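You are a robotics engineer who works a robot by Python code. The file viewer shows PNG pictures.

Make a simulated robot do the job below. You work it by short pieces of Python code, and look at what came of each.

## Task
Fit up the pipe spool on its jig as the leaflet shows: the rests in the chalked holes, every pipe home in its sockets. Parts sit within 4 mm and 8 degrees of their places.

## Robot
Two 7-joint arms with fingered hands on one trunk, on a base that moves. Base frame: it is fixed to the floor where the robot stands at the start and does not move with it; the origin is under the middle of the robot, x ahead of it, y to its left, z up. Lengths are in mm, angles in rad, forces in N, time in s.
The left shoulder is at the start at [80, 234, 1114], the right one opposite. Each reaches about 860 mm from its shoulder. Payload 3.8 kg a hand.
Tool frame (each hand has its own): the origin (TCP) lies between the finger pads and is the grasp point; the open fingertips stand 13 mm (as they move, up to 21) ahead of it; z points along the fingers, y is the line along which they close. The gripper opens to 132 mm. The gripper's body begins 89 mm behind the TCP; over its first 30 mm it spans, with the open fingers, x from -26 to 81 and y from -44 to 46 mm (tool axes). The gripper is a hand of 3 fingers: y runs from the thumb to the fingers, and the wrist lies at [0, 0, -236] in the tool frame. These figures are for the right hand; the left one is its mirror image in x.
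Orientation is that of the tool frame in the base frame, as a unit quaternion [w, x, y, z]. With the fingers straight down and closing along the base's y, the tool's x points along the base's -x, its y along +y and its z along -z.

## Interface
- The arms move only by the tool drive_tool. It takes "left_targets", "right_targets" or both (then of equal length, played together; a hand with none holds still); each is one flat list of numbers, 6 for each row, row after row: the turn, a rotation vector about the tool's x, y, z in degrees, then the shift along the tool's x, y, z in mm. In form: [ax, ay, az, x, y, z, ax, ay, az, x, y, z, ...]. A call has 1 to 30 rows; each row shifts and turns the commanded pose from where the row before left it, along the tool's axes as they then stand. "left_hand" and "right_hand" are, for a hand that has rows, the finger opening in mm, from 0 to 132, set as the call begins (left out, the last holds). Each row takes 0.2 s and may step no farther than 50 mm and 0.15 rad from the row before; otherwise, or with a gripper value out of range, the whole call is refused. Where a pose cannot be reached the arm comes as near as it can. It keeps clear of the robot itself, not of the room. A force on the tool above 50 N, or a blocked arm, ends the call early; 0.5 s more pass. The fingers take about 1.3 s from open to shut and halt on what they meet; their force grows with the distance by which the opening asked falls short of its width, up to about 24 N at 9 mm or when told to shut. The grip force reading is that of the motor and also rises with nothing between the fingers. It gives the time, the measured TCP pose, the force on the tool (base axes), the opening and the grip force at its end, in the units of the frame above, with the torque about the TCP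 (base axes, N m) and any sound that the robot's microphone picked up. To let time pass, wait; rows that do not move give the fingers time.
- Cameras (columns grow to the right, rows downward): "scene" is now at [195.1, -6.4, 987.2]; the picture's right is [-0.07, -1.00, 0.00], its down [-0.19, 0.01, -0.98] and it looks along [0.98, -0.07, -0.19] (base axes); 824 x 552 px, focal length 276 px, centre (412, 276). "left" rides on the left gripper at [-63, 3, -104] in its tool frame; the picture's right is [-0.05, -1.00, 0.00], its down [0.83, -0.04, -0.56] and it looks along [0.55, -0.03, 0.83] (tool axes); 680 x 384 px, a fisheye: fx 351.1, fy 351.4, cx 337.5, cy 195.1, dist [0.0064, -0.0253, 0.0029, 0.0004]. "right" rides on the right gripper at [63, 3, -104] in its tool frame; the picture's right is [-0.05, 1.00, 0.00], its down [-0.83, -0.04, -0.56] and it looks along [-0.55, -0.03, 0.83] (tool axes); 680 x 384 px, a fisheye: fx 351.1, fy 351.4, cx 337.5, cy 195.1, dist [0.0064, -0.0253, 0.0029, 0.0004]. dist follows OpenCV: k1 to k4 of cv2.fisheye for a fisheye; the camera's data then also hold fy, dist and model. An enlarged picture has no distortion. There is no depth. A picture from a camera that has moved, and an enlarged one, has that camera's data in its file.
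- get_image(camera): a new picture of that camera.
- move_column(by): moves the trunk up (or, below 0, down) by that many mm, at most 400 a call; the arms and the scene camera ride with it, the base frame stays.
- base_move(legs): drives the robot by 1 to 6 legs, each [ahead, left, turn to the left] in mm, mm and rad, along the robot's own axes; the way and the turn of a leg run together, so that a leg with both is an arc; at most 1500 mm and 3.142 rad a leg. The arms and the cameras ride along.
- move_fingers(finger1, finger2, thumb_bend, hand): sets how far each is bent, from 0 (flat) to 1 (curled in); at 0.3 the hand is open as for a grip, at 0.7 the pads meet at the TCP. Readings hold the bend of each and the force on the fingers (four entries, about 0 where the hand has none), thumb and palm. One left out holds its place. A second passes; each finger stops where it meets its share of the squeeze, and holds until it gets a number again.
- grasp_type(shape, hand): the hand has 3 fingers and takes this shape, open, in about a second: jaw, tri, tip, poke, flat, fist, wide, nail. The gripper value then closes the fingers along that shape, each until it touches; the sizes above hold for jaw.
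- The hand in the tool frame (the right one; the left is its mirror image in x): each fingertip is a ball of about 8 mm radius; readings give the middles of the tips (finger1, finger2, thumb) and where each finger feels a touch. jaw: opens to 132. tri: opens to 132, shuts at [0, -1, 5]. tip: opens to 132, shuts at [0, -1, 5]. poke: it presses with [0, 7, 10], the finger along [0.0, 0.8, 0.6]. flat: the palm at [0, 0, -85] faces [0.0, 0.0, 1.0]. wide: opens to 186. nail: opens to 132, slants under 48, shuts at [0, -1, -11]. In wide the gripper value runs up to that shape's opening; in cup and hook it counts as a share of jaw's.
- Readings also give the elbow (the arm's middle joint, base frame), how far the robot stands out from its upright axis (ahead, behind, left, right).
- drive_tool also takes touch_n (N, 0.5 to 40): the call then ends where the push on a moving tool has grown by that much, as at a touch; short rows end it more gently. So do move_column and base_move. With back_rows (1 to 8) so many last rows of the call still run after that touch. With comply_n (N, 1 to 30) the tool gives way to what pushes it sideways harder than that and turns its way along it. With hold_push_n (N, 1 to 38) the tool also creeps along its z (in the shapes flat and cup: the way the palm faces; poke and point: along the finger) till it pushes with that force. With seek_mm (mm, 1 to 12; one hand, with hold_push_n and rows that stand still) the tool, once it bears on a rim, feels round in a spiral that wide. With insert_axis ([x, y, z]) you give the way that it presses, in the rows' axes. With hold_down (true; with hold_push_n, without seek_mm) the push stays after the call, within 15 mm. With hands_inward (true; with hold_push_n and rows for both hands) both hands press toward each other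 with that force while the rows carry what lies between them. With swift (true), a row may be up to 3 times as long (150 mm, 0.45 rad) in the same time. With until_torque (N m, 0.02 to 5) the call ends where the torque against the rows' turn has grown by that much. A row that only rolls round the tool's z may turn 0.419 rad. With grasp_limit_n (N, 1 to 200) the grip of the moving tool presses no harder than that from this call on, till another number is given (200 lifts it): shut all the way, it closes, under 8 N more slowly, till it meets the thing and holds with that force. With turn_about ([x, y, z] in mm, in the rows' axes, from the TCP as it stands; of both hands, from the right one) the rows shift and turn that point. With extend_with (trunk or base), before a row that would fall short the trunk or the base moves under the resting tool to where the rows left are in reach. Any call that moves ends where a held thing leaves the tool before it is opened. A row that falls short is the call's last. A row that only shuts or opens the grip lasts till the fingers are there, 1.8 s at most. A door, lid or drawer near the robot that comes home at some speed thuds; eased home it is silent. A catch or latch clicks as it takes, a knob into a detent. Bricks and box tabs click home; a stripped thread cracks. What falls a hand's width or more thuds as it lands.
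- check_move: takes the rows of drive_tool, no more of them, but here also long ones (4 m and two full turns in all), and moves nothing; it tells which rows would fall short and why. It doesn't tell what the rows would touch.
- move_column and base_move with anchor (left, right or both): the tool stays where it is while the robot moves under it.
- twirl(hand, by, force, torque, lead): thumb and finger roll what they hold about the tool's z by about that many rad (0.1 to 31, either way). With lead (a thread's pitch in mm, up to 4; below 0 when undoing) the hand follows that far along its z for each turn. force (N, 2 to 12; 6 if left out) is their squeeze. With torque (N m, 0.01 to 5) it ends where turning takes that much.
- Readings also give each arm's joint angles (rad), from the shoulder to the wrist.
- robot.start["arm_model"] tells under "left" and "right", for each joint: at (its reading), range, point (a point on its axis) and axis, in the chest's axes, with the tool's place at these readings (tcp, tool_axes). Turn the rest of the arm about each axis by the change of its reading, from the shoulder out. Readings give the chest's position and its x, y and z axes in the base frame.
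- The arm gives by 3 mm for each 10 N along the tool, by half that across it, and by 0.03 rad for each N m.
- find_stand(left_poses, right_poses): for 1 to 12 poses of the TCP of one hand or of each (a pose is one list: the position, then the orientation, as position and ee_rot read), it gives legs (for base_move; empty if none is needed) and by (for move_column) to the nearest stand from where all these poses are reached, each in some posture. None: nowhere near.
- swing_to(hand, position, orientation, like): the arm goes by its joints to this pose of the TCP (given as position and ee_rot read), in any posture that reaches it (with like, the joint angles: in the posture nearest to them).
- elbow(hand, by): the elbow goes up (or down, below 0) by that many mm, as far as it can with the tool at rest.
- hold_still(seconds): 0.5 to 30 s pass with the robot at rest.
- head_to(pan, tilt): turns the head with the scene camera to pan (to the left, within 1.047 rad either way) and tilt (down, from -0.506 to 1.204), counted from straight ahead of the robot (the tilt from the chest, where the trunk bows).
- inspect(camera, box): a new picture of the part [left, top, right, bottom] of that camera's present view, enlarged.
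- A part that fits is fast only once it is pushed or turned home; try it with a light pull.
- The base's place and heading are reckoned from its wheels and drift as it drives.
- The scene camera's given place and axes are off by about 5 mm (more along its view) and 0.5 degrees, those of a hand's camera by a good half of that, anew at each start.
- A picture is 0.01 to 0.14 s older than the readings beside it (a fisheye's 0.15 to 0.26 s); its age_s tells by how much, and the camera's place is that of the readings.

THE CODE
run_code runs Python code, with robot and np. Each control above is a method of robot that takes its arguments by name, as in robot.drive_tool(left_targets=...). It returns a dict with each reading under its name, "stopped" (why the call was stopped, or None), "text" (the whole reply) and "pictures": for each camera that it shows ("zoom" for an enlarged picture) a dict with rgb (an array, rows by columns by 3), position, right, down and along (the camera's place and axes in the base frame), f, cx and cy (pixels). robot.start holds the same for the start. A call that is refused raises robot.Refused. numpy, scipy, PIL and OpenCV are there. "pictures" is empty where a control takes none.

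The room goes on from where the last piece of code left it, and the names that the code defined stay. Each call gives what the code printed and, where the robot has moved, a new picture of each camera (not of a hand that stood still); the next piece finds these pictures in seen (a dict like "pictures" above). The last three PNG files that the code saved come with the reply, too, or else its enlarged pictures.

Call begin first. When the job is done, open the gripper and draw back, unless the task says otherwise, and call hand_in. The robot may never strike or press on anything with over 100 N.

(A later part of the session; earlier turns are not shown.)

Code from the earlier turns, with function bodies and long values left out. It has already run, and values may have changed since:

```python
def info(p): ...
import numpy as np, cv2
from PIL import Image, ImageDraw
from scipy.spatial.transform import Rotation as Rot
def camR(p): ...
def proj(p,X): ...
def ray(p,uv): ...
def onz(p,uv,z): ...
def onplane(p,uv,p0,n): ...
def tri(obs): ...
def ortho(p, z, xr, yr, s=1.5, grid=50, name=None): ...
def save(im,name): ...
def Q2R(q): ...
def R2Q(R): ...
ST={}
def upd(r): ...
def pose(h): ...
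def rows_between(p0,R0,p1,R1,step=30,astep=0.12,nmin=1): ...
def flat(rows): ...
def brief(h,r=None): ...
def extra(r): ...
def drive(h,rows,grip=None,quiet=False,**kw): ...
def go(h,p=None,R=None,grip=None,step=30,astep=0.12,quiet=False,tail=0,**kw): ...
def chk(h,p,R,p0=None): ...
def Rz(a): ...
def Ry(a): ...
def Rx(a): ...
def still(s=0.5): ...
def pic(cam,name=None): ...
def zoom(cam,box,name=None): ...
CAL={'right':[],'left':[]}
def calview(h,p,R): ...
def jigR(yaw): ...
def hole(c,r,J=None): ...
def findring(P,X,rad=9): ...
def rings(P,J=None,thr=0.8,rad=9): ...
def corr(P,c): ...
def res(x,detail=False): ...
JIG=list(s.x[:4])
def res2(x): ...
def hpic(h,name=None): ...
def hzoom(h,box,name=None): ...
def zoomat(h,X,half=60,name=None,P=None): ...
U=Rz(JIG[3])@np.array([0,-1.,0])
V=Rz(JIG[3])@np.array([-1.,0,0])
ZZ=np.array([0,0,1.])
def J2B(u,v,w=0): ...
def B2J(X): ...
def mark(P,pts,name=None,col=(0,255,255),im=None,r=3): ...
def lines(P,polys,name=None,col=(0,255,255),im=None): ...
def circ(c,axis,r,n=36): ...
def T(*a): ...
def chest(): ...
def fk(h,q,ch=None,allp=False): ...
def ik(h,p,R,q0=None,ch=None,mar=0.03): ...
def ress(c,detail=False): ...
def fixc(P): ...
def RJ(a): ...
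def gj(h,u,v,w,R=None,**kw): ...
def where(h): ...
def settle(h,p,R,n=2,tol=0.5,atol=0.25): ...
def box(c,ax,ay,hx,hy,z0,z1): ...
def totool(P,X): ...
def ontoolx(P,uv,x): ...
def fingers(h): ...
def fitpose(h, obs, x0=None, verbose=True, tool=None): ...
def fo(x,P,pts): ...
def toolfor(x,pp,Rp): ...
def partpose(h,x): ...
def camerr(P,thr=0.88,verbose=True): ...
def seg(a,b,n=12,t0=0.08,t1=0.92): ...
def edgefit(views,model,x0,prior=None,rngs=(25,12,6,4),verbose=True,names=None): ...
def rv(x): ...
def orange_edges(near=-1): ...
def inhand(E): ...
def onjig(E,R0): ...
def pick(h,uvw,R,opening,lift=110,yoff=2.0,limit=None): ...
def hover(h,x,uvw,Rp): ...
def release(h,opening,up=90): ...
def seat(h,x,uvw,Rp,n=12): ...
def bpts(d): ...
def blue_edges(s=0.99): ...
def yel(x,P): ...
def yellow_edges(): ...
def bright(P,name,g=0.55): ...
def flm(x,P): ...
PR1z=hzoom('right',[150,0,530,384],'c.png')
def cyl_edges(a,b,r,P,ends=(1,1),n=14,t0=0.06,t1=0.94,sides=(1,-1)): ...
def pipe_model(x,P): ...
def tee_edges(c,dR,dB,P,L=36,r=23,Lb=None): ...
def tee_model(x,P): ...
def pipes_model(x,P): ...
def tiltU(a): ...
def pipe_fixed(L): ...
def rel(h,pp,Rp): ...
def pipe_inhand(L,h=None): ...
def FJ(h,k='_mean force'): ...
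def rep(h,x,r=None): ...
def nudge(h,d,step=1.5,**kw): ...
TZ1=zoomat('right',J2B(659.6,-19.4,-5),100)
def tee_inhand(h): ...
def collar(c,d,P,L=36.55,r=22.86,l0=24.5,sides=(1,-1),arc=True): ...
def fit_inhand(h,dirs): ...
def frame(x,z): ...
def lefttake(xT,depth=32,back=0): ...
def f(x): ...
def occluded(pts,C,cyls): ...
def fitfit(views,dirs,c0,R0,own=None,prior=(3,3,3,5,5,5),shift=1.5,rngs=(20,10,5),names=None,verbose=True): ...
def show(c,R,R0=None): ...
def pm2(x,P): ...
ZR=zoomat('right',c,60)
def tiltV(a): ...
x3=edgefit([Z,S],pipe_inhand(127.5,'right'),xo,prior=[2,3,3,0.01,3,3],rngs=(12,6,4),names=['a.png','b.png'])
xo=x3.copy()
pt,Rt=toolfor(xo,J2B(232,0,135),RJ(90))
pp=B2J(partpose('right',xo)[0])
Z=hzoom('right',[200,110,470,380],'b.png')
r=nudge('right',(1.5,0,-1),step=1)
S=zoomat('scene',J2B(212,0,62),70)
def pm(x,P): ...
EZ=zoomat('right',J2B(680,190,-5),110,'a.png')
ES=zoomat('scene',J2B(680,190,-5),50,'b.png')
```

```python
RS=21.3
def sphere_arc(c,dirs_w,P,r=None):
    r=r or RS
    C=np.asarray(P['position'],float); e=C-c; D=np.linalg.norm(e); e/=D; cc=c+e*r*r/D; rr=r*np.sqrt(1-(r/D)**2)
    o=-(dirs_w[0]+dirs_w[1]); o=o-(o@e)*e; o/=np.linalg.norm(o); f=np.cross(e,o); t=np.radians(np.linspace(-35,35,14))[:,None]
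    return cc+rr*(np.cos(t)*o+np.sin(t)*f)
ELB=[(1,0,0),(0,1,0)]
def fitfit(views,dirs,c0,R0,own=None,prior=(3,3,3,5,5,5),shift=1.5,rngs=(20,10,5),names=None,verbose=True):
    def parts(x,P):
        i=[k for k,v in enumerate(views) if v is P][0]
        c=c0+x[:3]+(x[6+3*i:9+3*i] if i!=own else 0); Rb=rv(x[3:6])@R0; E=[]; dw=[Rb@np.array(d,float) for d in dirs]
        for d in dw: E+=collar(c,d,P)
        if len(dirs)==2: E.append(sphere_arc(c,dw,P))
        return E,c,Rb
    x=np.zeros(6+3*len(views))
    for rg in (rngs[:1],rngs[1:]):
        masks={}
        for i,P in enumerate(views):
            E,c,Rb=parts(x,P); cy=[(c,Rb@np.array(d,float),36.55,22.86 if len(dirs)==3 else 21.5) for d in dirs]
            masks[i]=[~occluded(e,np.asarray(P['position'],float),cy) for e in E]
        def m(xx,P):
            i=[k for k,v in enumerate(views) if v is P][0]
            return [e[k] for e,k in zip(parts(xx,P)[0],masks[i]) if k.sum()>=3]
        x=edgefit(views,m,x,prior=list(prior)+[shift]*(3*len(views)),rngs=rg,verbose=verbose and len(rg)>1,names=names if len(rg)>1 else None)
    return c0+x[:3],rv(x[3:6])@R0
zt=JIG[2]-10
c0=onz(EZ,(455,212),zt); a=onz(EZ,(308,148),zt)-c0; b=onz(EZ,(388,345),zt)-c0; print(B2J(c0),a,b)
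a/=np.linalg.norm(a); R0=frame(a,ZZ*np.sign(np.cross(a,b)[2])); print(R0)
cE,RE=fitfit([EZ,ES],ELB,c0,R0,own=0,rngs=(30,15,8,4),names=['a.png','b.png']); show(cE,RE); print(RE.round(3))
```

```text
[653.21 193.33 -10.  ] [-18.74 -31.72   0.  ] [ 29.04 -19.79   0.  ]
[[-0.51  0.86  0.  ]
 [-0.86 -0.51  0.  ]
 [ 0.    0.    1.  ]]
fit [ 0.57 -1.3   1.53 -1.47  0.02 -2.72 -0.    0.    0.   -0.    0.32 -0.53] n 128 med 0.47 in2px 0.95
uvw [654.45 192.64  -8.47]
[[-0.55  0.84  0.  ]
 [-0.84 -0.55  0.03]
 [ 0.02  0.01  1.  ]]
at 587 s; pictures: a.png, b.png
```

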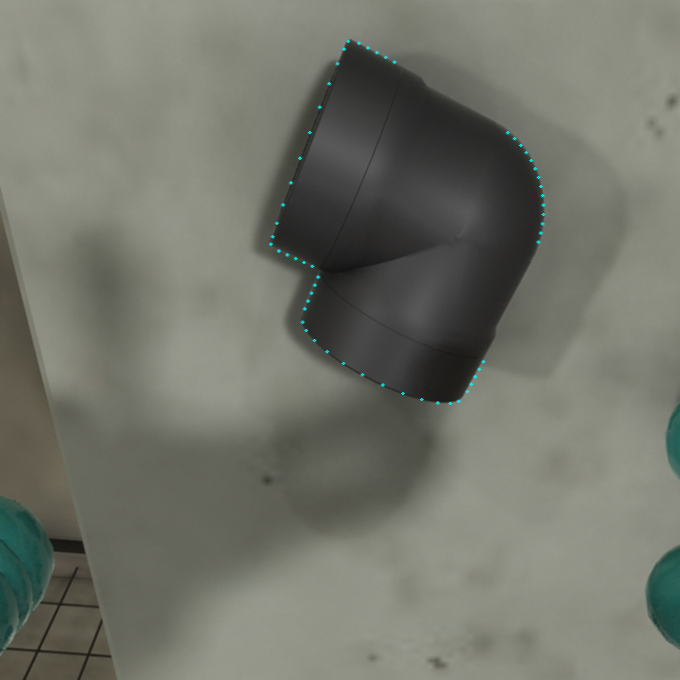

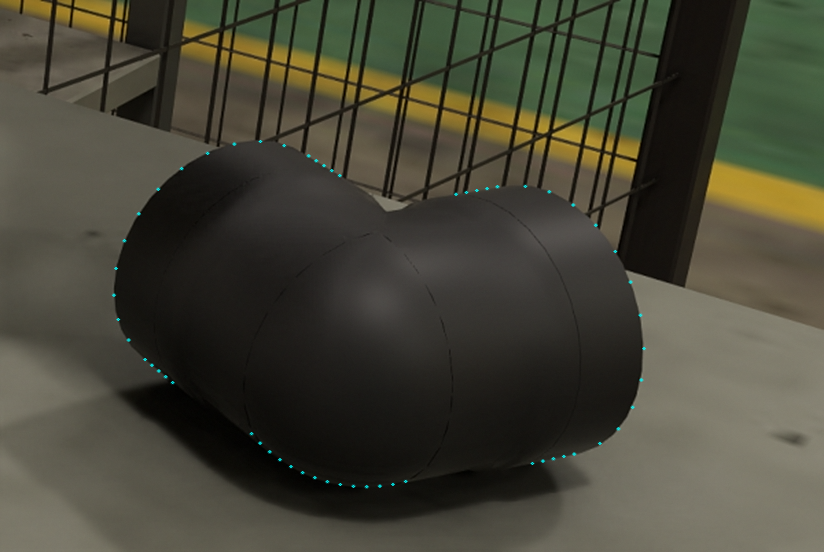

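```python
def elbow_grasp(c,Rb,tilt=None):
    D=(Rb[:,0]+Rb[:,1])/np.sqrt(2); z=-Rb[:,2]*np.sign(Rb[2,2]); y=-D; R=np.c_[np.cross(y,z),y,z]
    return c+D*8.0-z*4.6,R
cE2=J2B(B2J(cE)[0],B2J(cE)[1],-10)
pg,Rg=elbow_grasp(cE2,RE)
go('right',pg-Rg[:,2]*65,Rg,grip=70); still(0.6)
EZ=zoomat('right',cE2,110)
cE3,RE3=fitfit([EZ],ELB,cE2,RE,own=0,prior=(3,3,1,1,1,3),rngs=(20,10,5),names=['a.png']); show(cE3,RE3,RE)
cE3[2]=(cE3[2]+cE2[2])/2
pg,Rg=elbow_grasp(cE3,RE3)
pick('right',B2J(pg),Rg,70,lift=0,yoff=0); print(ST['right_touch'])
xE=rel('right',cE3,RE3); print(xE)
p,R=pose('right'); go('right',p+[0,0,15],R,step=5); still(1); fingers('right'); print(ST['right_mean force'])
EZ=hzoom('right',[200,30,470,300]); ES=zoomat('scene',partpose('right',xE)[0],50)
c,Rb=fitfit([EZ,ES],ELB,*partpose('right',xE),own=0,names=['b.png','c.png']); xE=rel('right',c,Rb); print(xE)
```

```text
right t 587.9 p [ 259.9 -431.   951.4] z [-0.004, -0.02, -1.0] y [-0.201, 0.979, -0.019] F [0.8, 0.0, 1.2] T [-0.01, -0.02, -0.02] w 69.0 gf 0.1 stop: None
   err [-0.34 -0.7  -2.11] ang 0.36 q [1.093, 2.119, -1.203, 2.344, 1.745, -1.138, -1.248]
fit [-0.24 -1.16  2.67  1.91  0.99  0.25  0.    0.    0.  ] n 67 med 0.5 in2px 0.97
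uvw [655.62 192.77  -7.33] turn about (u,v,w) [-1.18 -1.8   0.25]
right uvw [662.6  190.26  -2.54] yaw 17.67 z [-0.0154, 0.0125, -0.9998]
right t 593.8 p [ 260.2 -432.9  890.8] z [-0.015, 0.01, -1.0] y [-0.207, 0.978, 0.013] F [1.3, -0.2, 0.7] T [-0.02, -0.01, 0.0] w 49.1 gf 24.2 stop: None
  bend [0.56, 0.57, 0.54] ff [11.0, 9.6, 0.0, 0.0, 20.8, 0.0] tips [[11.8, 31.7, 4.9], [-11.8, 29.0, 4.1], [-0.6, -34.5, 4.4]]
[[10.7, 25.5, 5.2], [-9.1, 25.9, 3.8], [0.6, -30.6, 4.1]]
[   0.23    7.65    5.83 -166.25   68.92    0.36]
right t 594.9 p [ 260.1 -432.3  906.5] z [-0.015, 0.012, -1.0] y [-0.209, 0.978, 0.015] F [-0.4, 0.5, -4.5] T [0.03, 0.04, 0.0] w 48.4 gf 23.7 stop: None
   err [-0.1  0.6  0.7] ang 0.17 q [1.005, 2.04, -1.264, 2.302, 1.667, -1.03, -1.246]
  bend [0.56, 0.58, 0.54] ff [12.4, 10.8, 0.0, 0.1, 23.2, 0.0] tips [[11.8, 31.7, 4.9], [-11.8, 29.0, 4.1], [-0.6, -34.5, 4.4]]
[0.03, -0.02, -4.2]
fit [ 0.53 -0.13 -1.64 -2.37 -0.56  0.6  -0.   -0.   -0.    0.4   1.38  1.64] n 121 med 0.52 in2px 0.88
[  -0.28    7.39    7.47 -163.8    68.87    1.75]
at 596 s; pictures: scene, right, a.png, b.png, c.png
```

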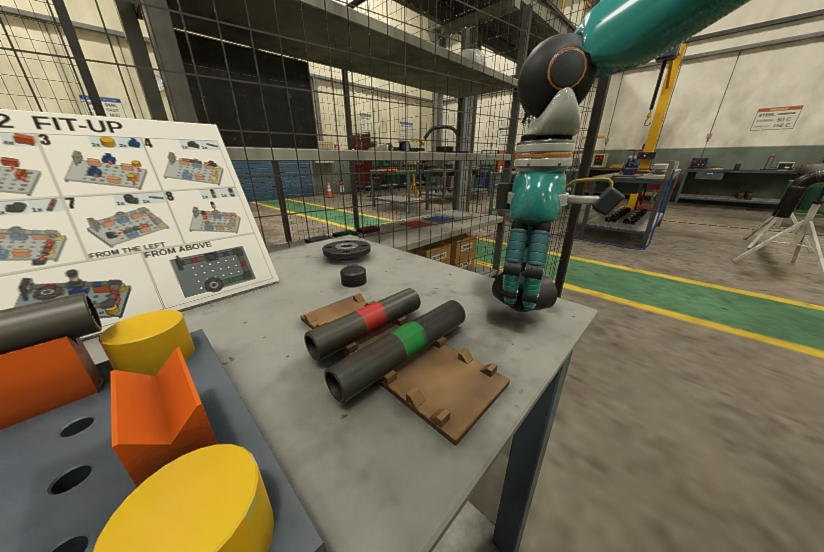

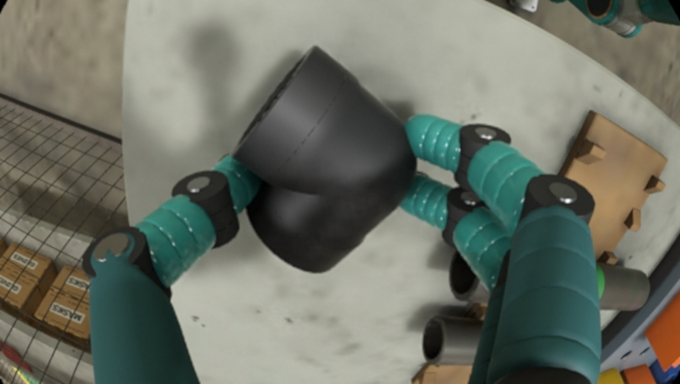

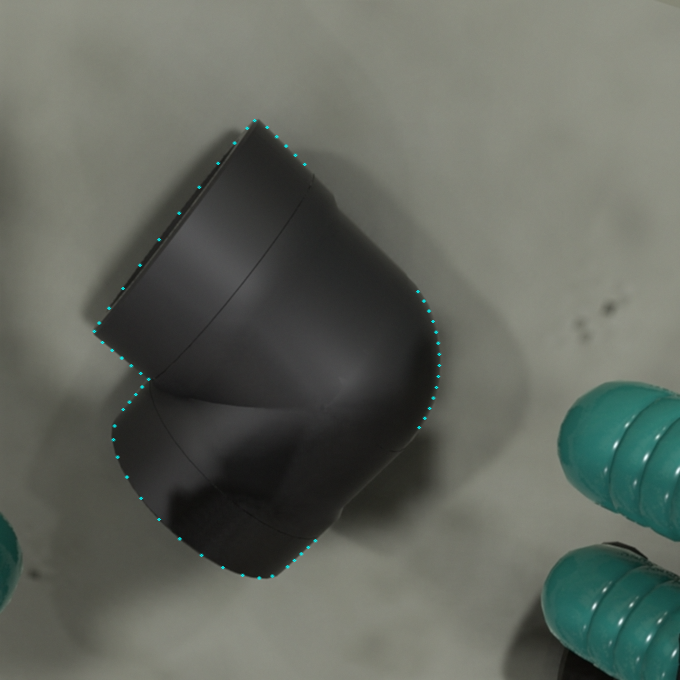

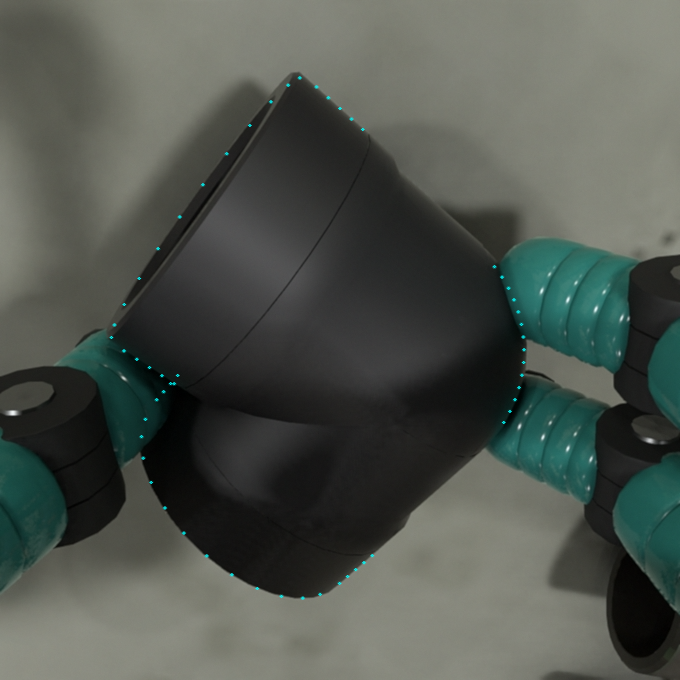

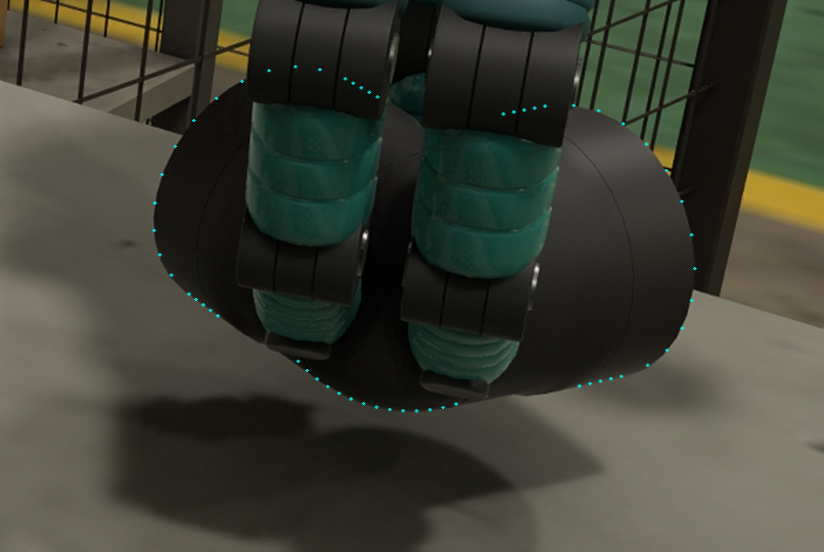

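```python
RE1=np.c_[-U,V,ZZ]
p,R=pose('right'); go('right',p+[0,0,110],R,step=20,quiet=True)
pt,Rt=toolfor(xE,J2B(500,90,130),Rz(70)@RE1); go('right',pt,Rt,step=30,astep=0.12,quiet=True)
pt,Rt=toolfor(xE,J2B(320,0,105),RE1); go('right',pt,Rt,step=30,astep=0.12)
robot.head_to(pan=-0.25,tilt=0.3)
pt,Rt=toolfor(xE,J2B(320,0,76),RE1); go('right',pt,Rt,step=15,quiet=True); still(0.6); fingers('right')
EZ=hzoom('right',[200,30,470,300]); ES=zoomat('scene',partpose('right',xE)[0]-U*15,55)
c,Rb=fitfit([EZ,ES],ELB,*partpose('right',xE),own=0,names=['b.png','c.png']); xE=rel('right',c,Rb); print(xE); show(c,Rb,RE1)
```

```text
right t 603.4 p [ 479.5 -105.7 1007.6] z [0.021, -0.035, -0.999] y [0.62, -0.784, 0.04] F [-0.6, -0.1, -3.9] T [0.03, 0.01, 0.01] w 48.3 gf 24.4 stop: None
   err [ 0.46 -1.2   1.73] ang 0.46 q [1.644, 0.826, -1.155, 1.655, 1.604, -1.696, 2.079]
  bend [0.56, 0.58, 0.54] ff [12.8, 11.3, 0.1, 0.0, 25.2, 0.0] tips [[11.8, 31.7, 4.9], [-12.3, 28.9, 5.7], [-0.6, -34.5, 4.4]]
fit [ 0.42  3.05  0.86  0.09 -0.53 -0.   -0.   -0.    0.   -1.83  0.01  1.4 ] n 113 med 0.66 in2px 0.81
[   1.97    5.33    6.51 -164.2    69.01    2.27]
uvw [316.49   0.79  74.93] turn about (u,v,w) [ 0.88 -0.12  0.39]
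at 606 s; pictures: scene, right, b.png, c.png
```

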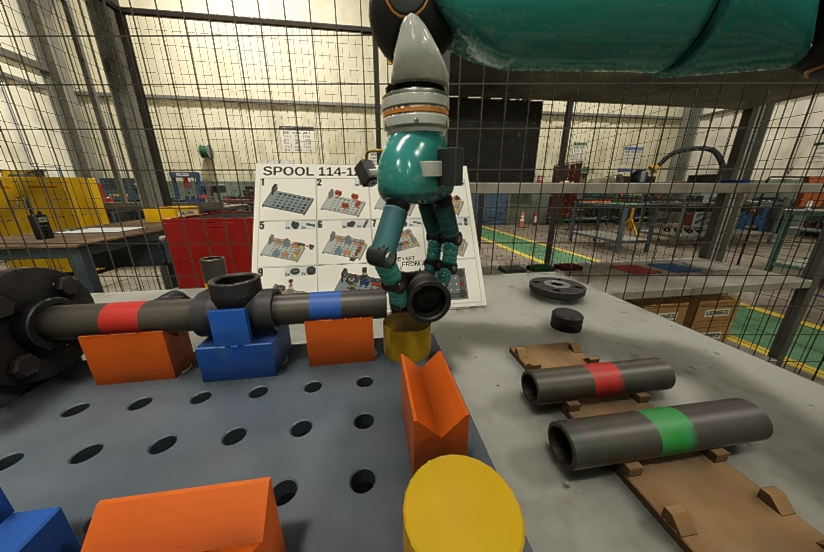

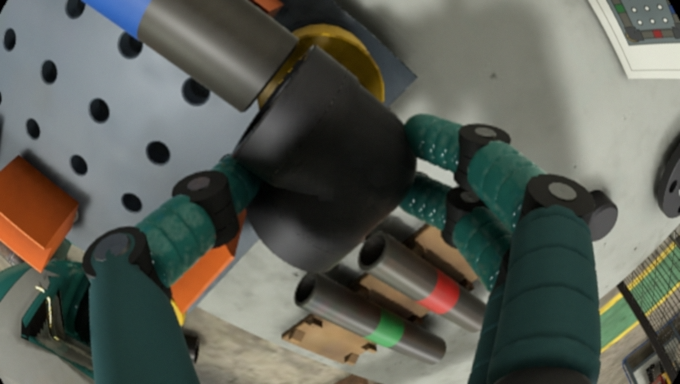

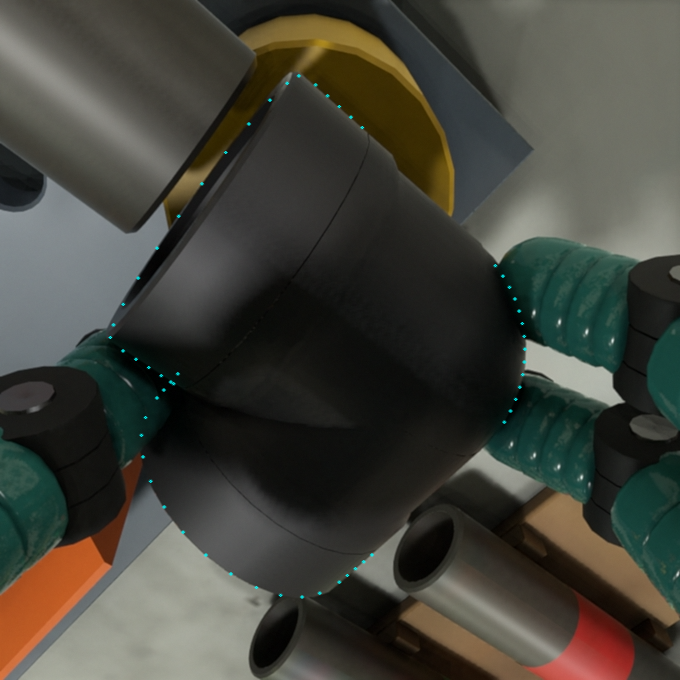

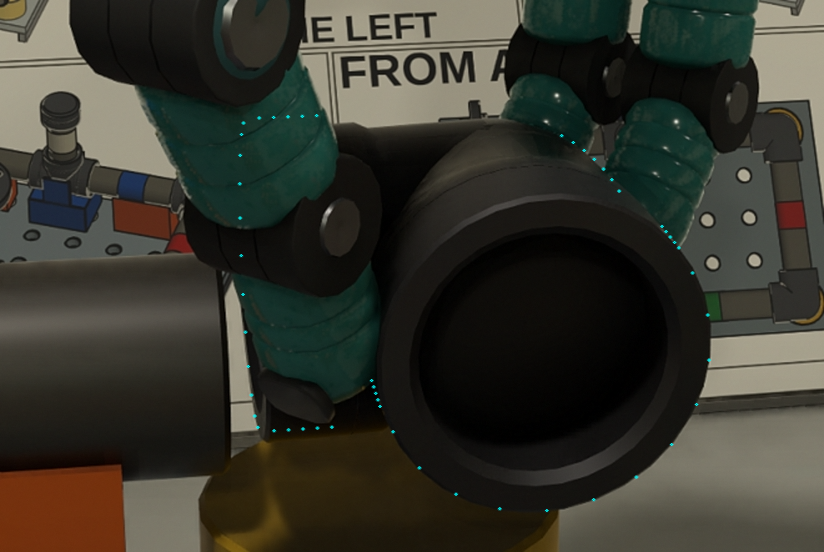

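```python
for h in CAL:
    for P in CAL[h]:
        p,R=P['tool']; print(h,R.T@(P['position']-p),np.degrees(Rot.from_matrix(R.T@camR(P)).as_rotvec()))
for P in (EZ,PR1z,TZ1,Z,ZR):
    p,R=P['tool']; print(R.T@(P['position']-p))
for i in range(3):
    still(0.5); P=pic('right'); p,R=P['tool']; print(p,R.T@(P['position']-p))
```

```text
right [  62.99    3.73 -104.2 ] [-25.75 -27.27  90.16]
right [  62.2     4.96 -104.49] [-25.88 -27.15  89.96]
right [  61.09    1.42 -105.08] [-26.03 -27.08  89.98]
right [  61.1     3.93 -104.24] [-25.83 -27.12  90.06]
right [  62.91    3.2  -104.5 ] [-26.04 -27.27  89.9 ]
right [  62.55    2.86 -105.02] [-25.9  -27.34  90.06]
right [  63.62    6.14 -105.33] [-25.96 -27.34  90.01]
left [ -62.94    4.19 -104.85] [-25.94  27.25 -90.  ]
left [ -63.45    5.63 -104.9 ] [-25.95  27.38 -90.06]
left [ -65.82    3.34 -103.94] [-25.75  27.33 -90.12]
left [ -61.54    3.   -106.84] [-25.91  27.26 -90.16]
left [ -63.07    3.09 -107.11] [-26.04  27.37 -90.  ]
left [ -62.55    2.38 -107.35] [-25.71  27.15 -90.01]
left [ -63.22    3.07 -104.82] [-25.7   27.26 -89.88]
[  62.45    2.59 -102.22]
[  61.55    6.51 -101.81]
[  60.36    5.03 -102.61]
[  59.85    3.25 -103.15]
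[  60.6     2.08 -100.42]
[ 478.1 -103.9  975. ] [  64.17    2.59 -104.1 ]
[ 478.1 -103.9  975. ] [  64.17    2.59 -104.1 ]
[ 478.1 -103.9  975. ] [  64.17    2.59 -104.1 ]
at 608 s; pictures: scene
```

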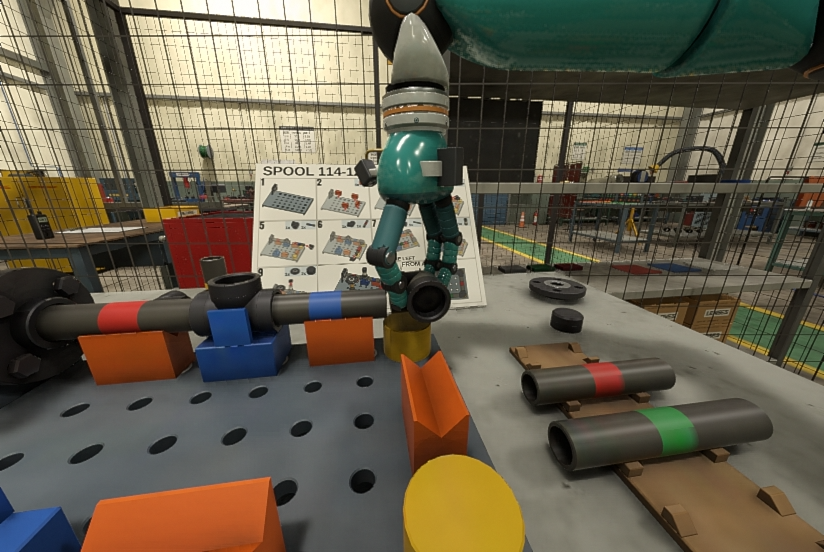

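```python
MOUNT={}
for h in CAL:
    Rm=Rot.from_matrix([P['tool'][1].T@camR(P) for P in CAL[h]]).mean().as_matrix()
    MOUNT[h]=(np.array([62.8 if h=='right' else -63.0,3.3,-104.4]),Rm)
def sense(h,P=None):
    if P is None: P=robot.get_image(camera=h)['pictures'][h]
    R=camR(P)@MOUNT[h][1].T; p=np.array(P['position'])-R@MOUNT[h][0]
    ST[h+'_position']=list(p); ST[h+'_ee_rot']=R2Q(R); return p,R
def pic(cam,name=None):
    p=dict(robot.get_image(camera=cam)['pictures'][cam]); p['cam']=cam
    if cam!='scene': p['tool']=sense(cam,p)
    if name: Image.fromarray(p['rgb']).save(name)
    return p
def zoom(cam,box,name=None):
    if cam!='scene': sense(cam)
    p=dict(robot.inspect(camera=cam,box=[float(b) for b in box])['pictures']['zoom']); p['cam']=cam
    if cam!='scene': p['tool']=pose(cam)
    if name: Image.fromarray(p['rgb']).save(name)
    return p
def still(s=0.5):
    r=upd(robot.hold_still(seconds=s)); sense('left'); sense('right'); return r
still(0.5)
xE=rel('right',c,Rb); print(xE)
ZP=hzoom('right',[150,0,420,270])
def pm3(x,P):
    c=J2B(*x[:3]); return cyl_edges(c-U*45,c,16.7,P,ends=(0,1),t0=0.1)
xx=edgefit([ZP],pm3,[276,0,61.5],prior=[3,3,0.5],rngs=(15,8,4),names=['a.png'])
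pt,Rt=toolfor(xE,J2B(317.5,xx[1],68),RE1); go('right',pt,Rt,step=4,quiet=True); still(); show(*partpose('right',xE),RE1)
r=nudge('right',(0,0,-9),step=1,touch_n=3); rep('right',xE,r)
ES=zoomat('scene',J2B(295,0,62),50,'b.png'); ZP=hzoom('right',[150,0,420,270],'c.png')
```

```text
[   0.8     6.75    6.44 -164.39   69.29    2.3 ]
fit [274.62  -0.86  60.67] n 37 med 0.41 in2px 0.92
uvw [317.44  -0.51  68.97] turn about (u,v,w) [ 0.05 -0.15 -0.14]
part [316.5   -1.09  62.47] F(u,v,w) [ 0.43  0.18 -2.19] T [0.06, 0.02, 0.0] w 48.3 | stopped in row 9 (right hand): the force on the tool changed
at 613 s; pictures: scene, right, a.png, b.png, c.png
```

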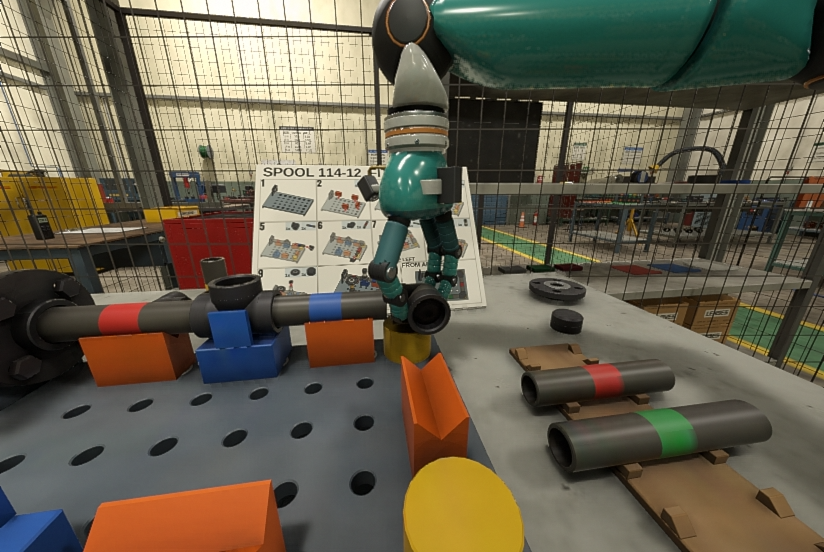

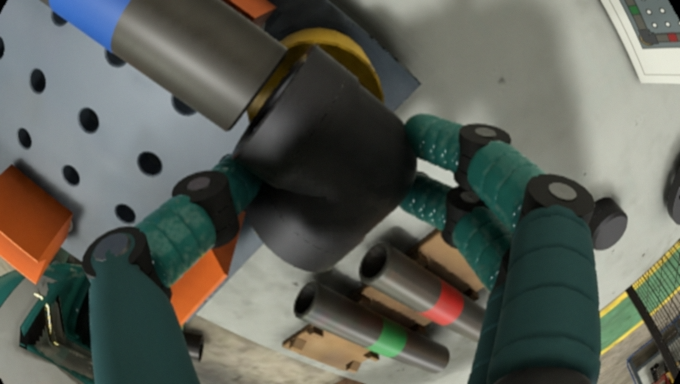

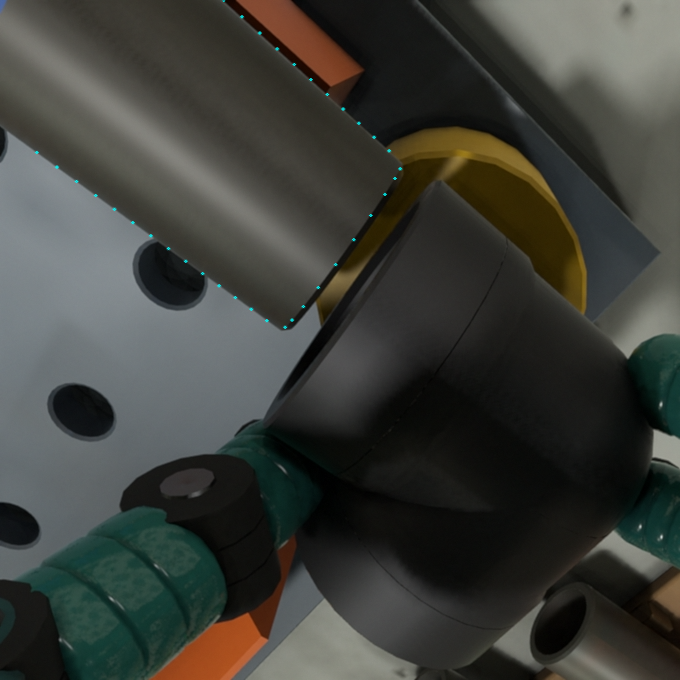

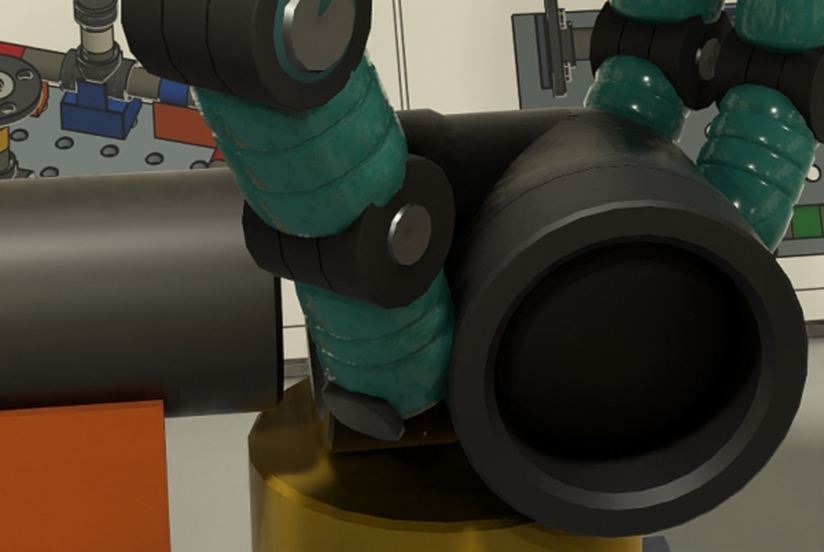

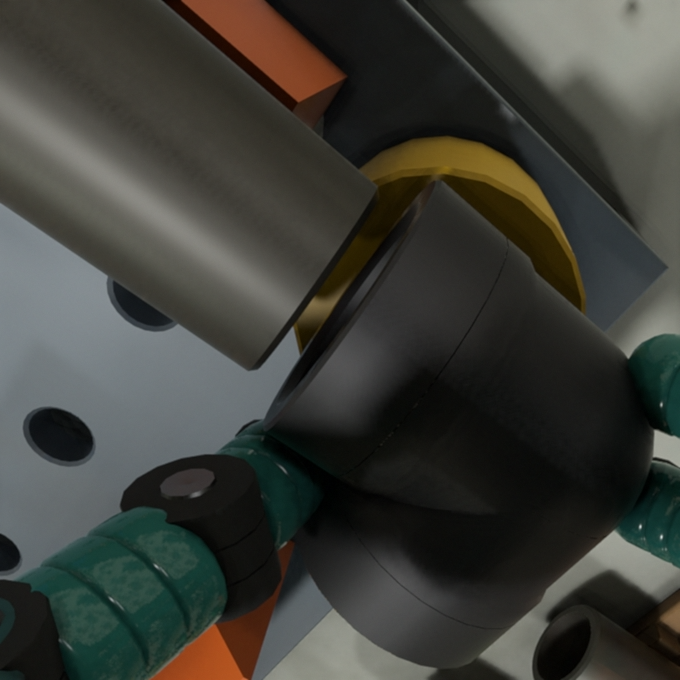

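```python
for i in range(5):
    r=nudge('right',(-4.5,0,0),step=1.1,touch_n=6); rep('right',xE,r)
    if r['stopped'] or FJ('right')[0]>5: break
ES=zoomat('scene',J2B(290,0,62),50,'b.png'); ZP=hzoom('right',[150,0,420,270],'c.png')
```

```text
part [313.04  -0.5   62.03] F(u,v,w) [ 0.3  -0.   -3.18] T [0.02, 0.01, 0.0] w 48.3 | 
part [309.65  -1.14  61.53] F(u,v,w) [ 0.15  0.13 -2.68] T [0.03, 0.0, 0.0] w 48.3 | 
part [304.88  -2.36  61.53] F(u,v,w) [ 0.97  1.07 -0.48] T [0.01, 0.02, 0.02] w 47.3 | 
part [301.51  -1.03  62.71] F(u,v,w) [1.63 1.15 0.04] T [0.02, 0.04, 0.07] w 47.2 | 
part [300.32  -1.32  62.17] F(u,v,w) [ 1.91  1.37 -1.9 ] T [0.0, 0.04, 0.0] w 47.3 | stopped in row 5 (right hand): the force on the tool changed
at 623 s; pictures: scene, right, b.png, c.png
```

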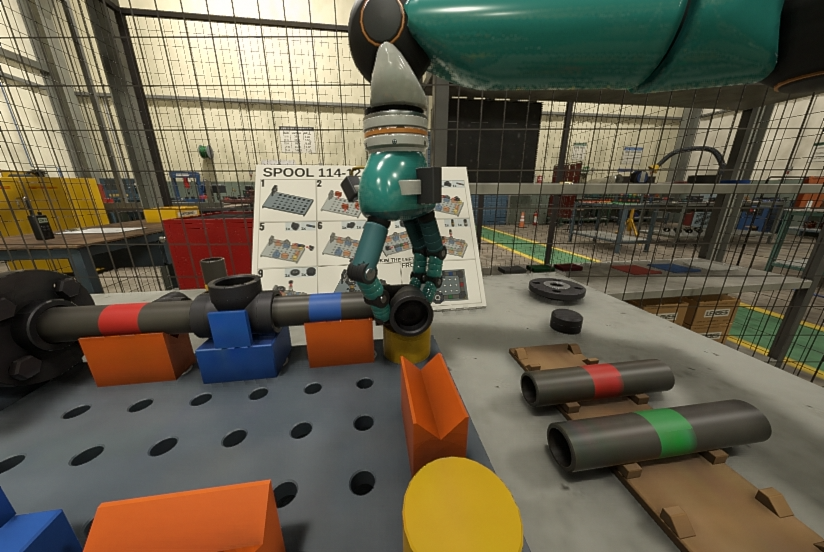

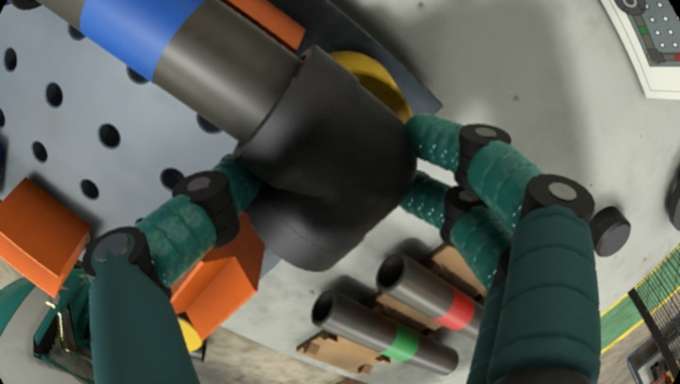

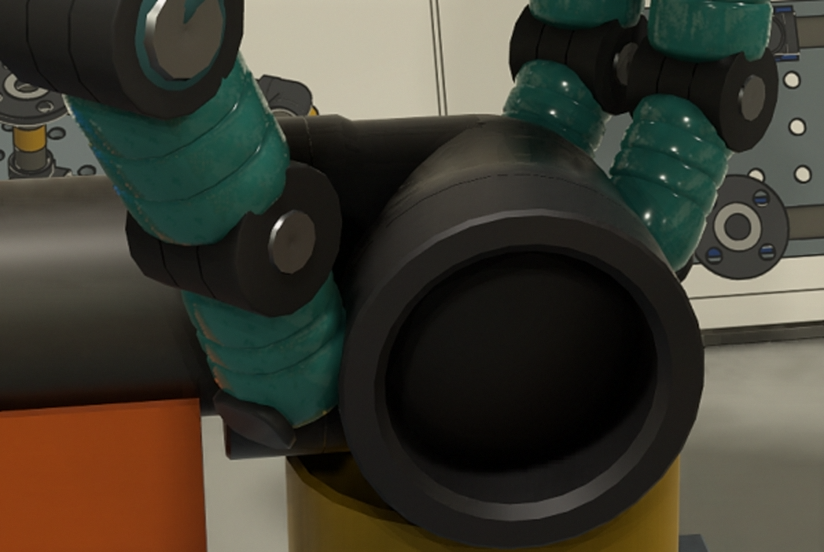

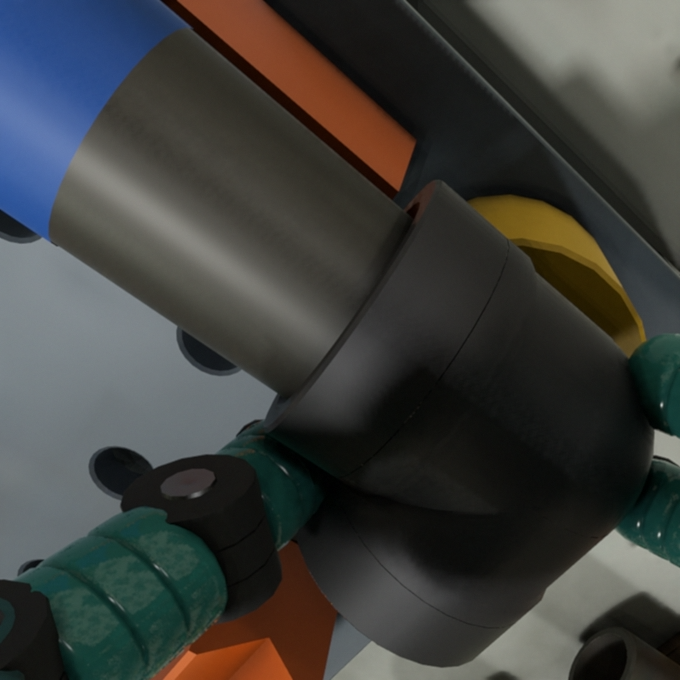

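```python
r=nudge('right',(-3,0.4,0),step=1,touch_n=7); rep('right',xE,r)
drive('right',[[0]*6]*3,grip=64); still(0.5)
p,R=pose('right'); go('right',p+[0,0,60],R,step=15,quiet=True); still(1)
c=J2B(300,0,61.5)
EZ=zoomat('right',c,100); ES=zoomat('scene',c,50)
c,Rb=fitfit([EZ,ES],ELB,c,RE1,own=0,names=['a.png','b.png']); show(c,Rb,RE1)
```

```text
part [300.02  -1.09  62.12] F(u,v,w) [6.58 0.4  0.38] T [0.01, 0.02, -0.03] w 47.3 | 
right t 626.5 p [481.7 -87.6 961.2] z [0.011, -0.038, -0.999] y [0.618, -0.785, 0.037] F [-0.6, -0.4, -0.1] T [-0.01, -0.02, -0.03] w 64.6 gf 0.0 stop: None
fit [ 1.69  0.14  1.56 -0.67 -1.01  0.66 -0.    0.   -0.   -1.66  0.12 -0.66] n 119 med 0.48 in2px 0.88
uvw [299.69  -1.67  63.06] turn about (u,v,w) [1.07 0.57 0.66]
at 629 s; pictures: scene, right, a.png, b.png
```

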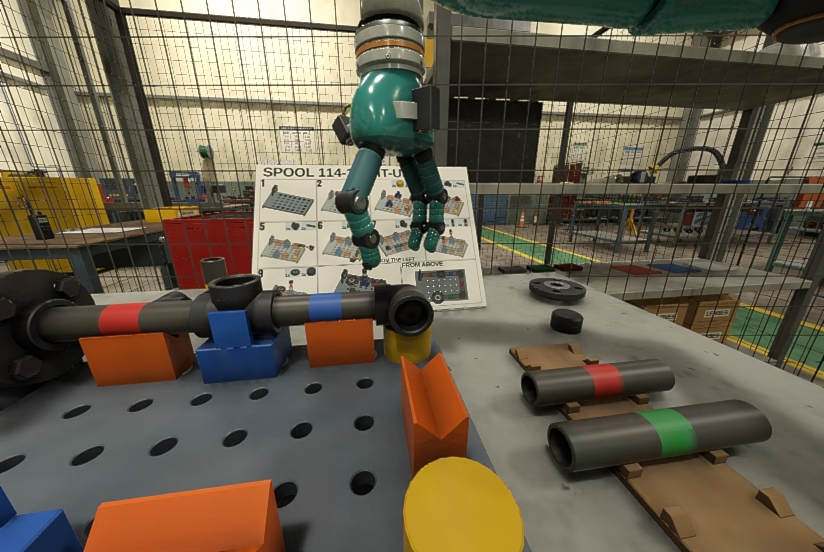

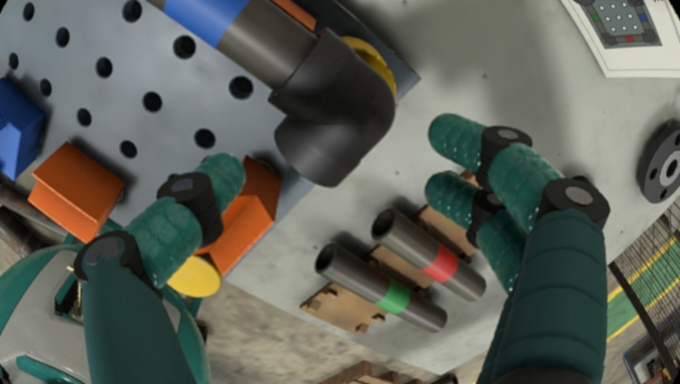

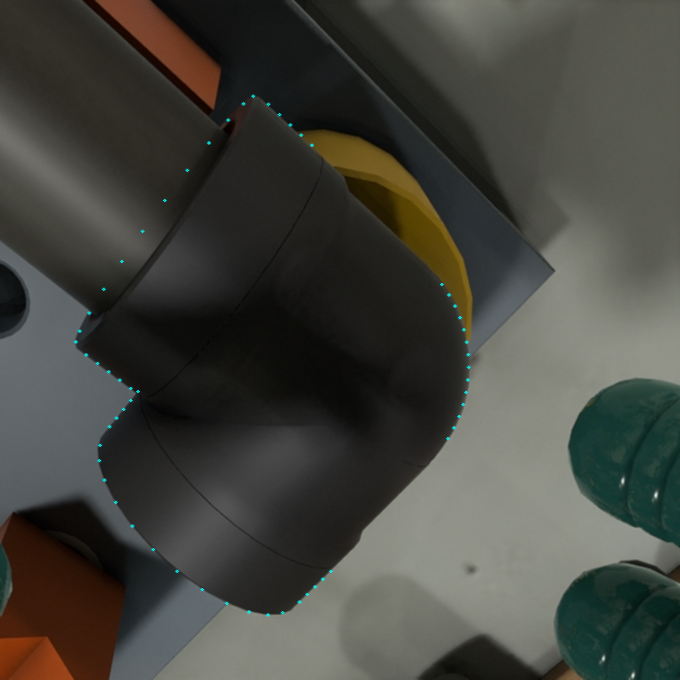

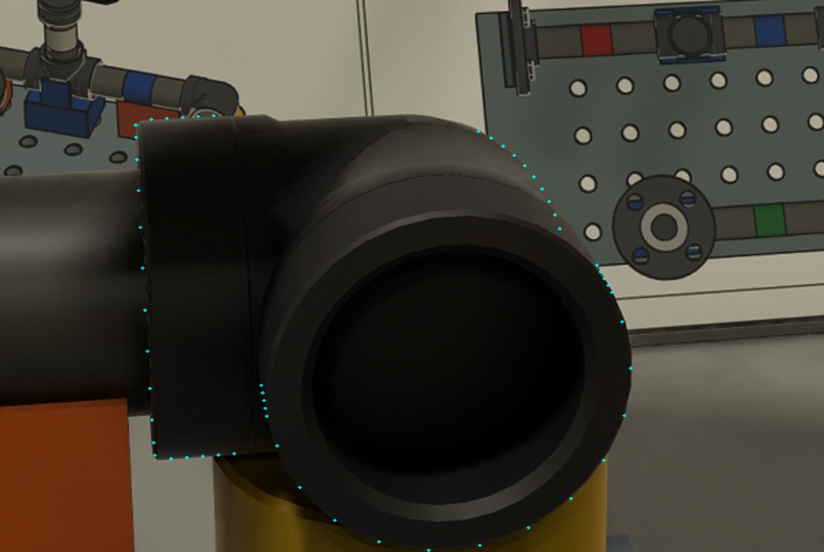

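```python
p,R=pose('right'); go('right',p+[0,0,40],R,quiet=True)
gj('right',420,50,165,RJ(-30),quiet=True,step=40,astep=0.14,grip=44); gj('right',489,75,130,RJ(90),quiet=True,step=40,astep=0.14)
gj('right',489,75,62,RJ(90)); still(0.6)
Z=hzoom('right',[150,0,530,384])
xt=edgefit([Z],pipe_fixed(152.5),[489.5,74.7,-7.6,0],prior=[3,3,0.5,2],rngs=(12,6,4),names=['a.png'])
cp=J2B(xt[0],xt[1],-7.6)
pick('right',B2J(cp+ZZ*5.3),RJ(90),44,lift=0,yoff=0.0); still(0.5)
p,R=pose('right'); xo=np.r_[R.T@(cp-p),0,0,0]; print(xo)
go('right',p+[0,0,35],R,step=10,quiet=True); go('right',p+[0,0,140],R,step=25,quiet=True)
gj('right',300,118,135,RJ(0),step=25,astep=0.12); robot.head_to(pan=-0.45,tilt=0.4); still(0.6); print(ST['right_mean force']); fingers('right')
Z=hzoom('right',[150,0,530,384])
xo=edgefit([Z],pipe_inhand(152.5,'right'),xo,prior=[2,3,1,0.01,1,3],rngs=(12,6,4),names=['b.png'])
```

```text
right t 637.6 p [ 391.5 -270.6  954.6] z [0.003, -0.006, -1.0] y [-0.995, 0.105, -0.003] F [0.7, -0.5, 0.7] T [-0.04, -0.03, 0.02] w 43.7 gf 0.1 stop: None
   err [-0.62  0.78 -1.14] ang 0.45 q [1.152, 1.328, -0.86, 2.1, 1.567, -1.632, -2.018]
fit [489.4   74.95  -7.68   0.22] n 40 med 0.45 in2px 1.0
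right uvw [487.72  77.36  -0.34] yaw 89.86 z [-0.0038, -0.001, -1.0]
right t 643.5 p [ 390.4 -272.   890.8] z [-0.003, -0.003, -1.0] y [-0.995, 0.103, 0.003] F [1.2, 0.7, 0.5] T [-0.03, -0.01, 0.02] w 29.2 gf 24.3 stop: None
  bend [0.63, 0.63, 0.6] ff [10.1, 10.7, 0.0, 0.0, 21.8, 0.1] tips [[12.3, 19.8, 5.4], [-12.4, 19.4, 4.6], [-0.2, -23.4, 2.1]]
[ 1.71 -2.15  6.96  0.    0.    0.  ]
right t 650.2 p [ 365.8  -77.9 1030.2] z [-0.0, -0.004, -1.0] y [0.102, 0.995, -0.004] F [0.2, 0.7, -3.1] T [0.0, -0.01, -0.03] w 29.2 gf 24.2 stop: None
   err [-2.41  1.13  1.46] ang 0.26 q [1.646, 0.867, -1.073, 2.037, 1.728, -1.714, 0.068]
[-0.06, 0.13, -3.79]
  bend [0.63, 0.63, 0.6] ff [10.4, 10.8, 0.0, 0.1, 21.3, 0.0] tips [[12.3, 19.8, 5.4], [-12.4, 19.4, 4.6], [-0.2, -23.4, 2.1]]
fit [ 0.24 -1.89  6.43 -0.   -0.88 -0.12] n 54 med 0.29 in2px 1.0
at 652 s; pictures: scene, right, a.png, b.png
```

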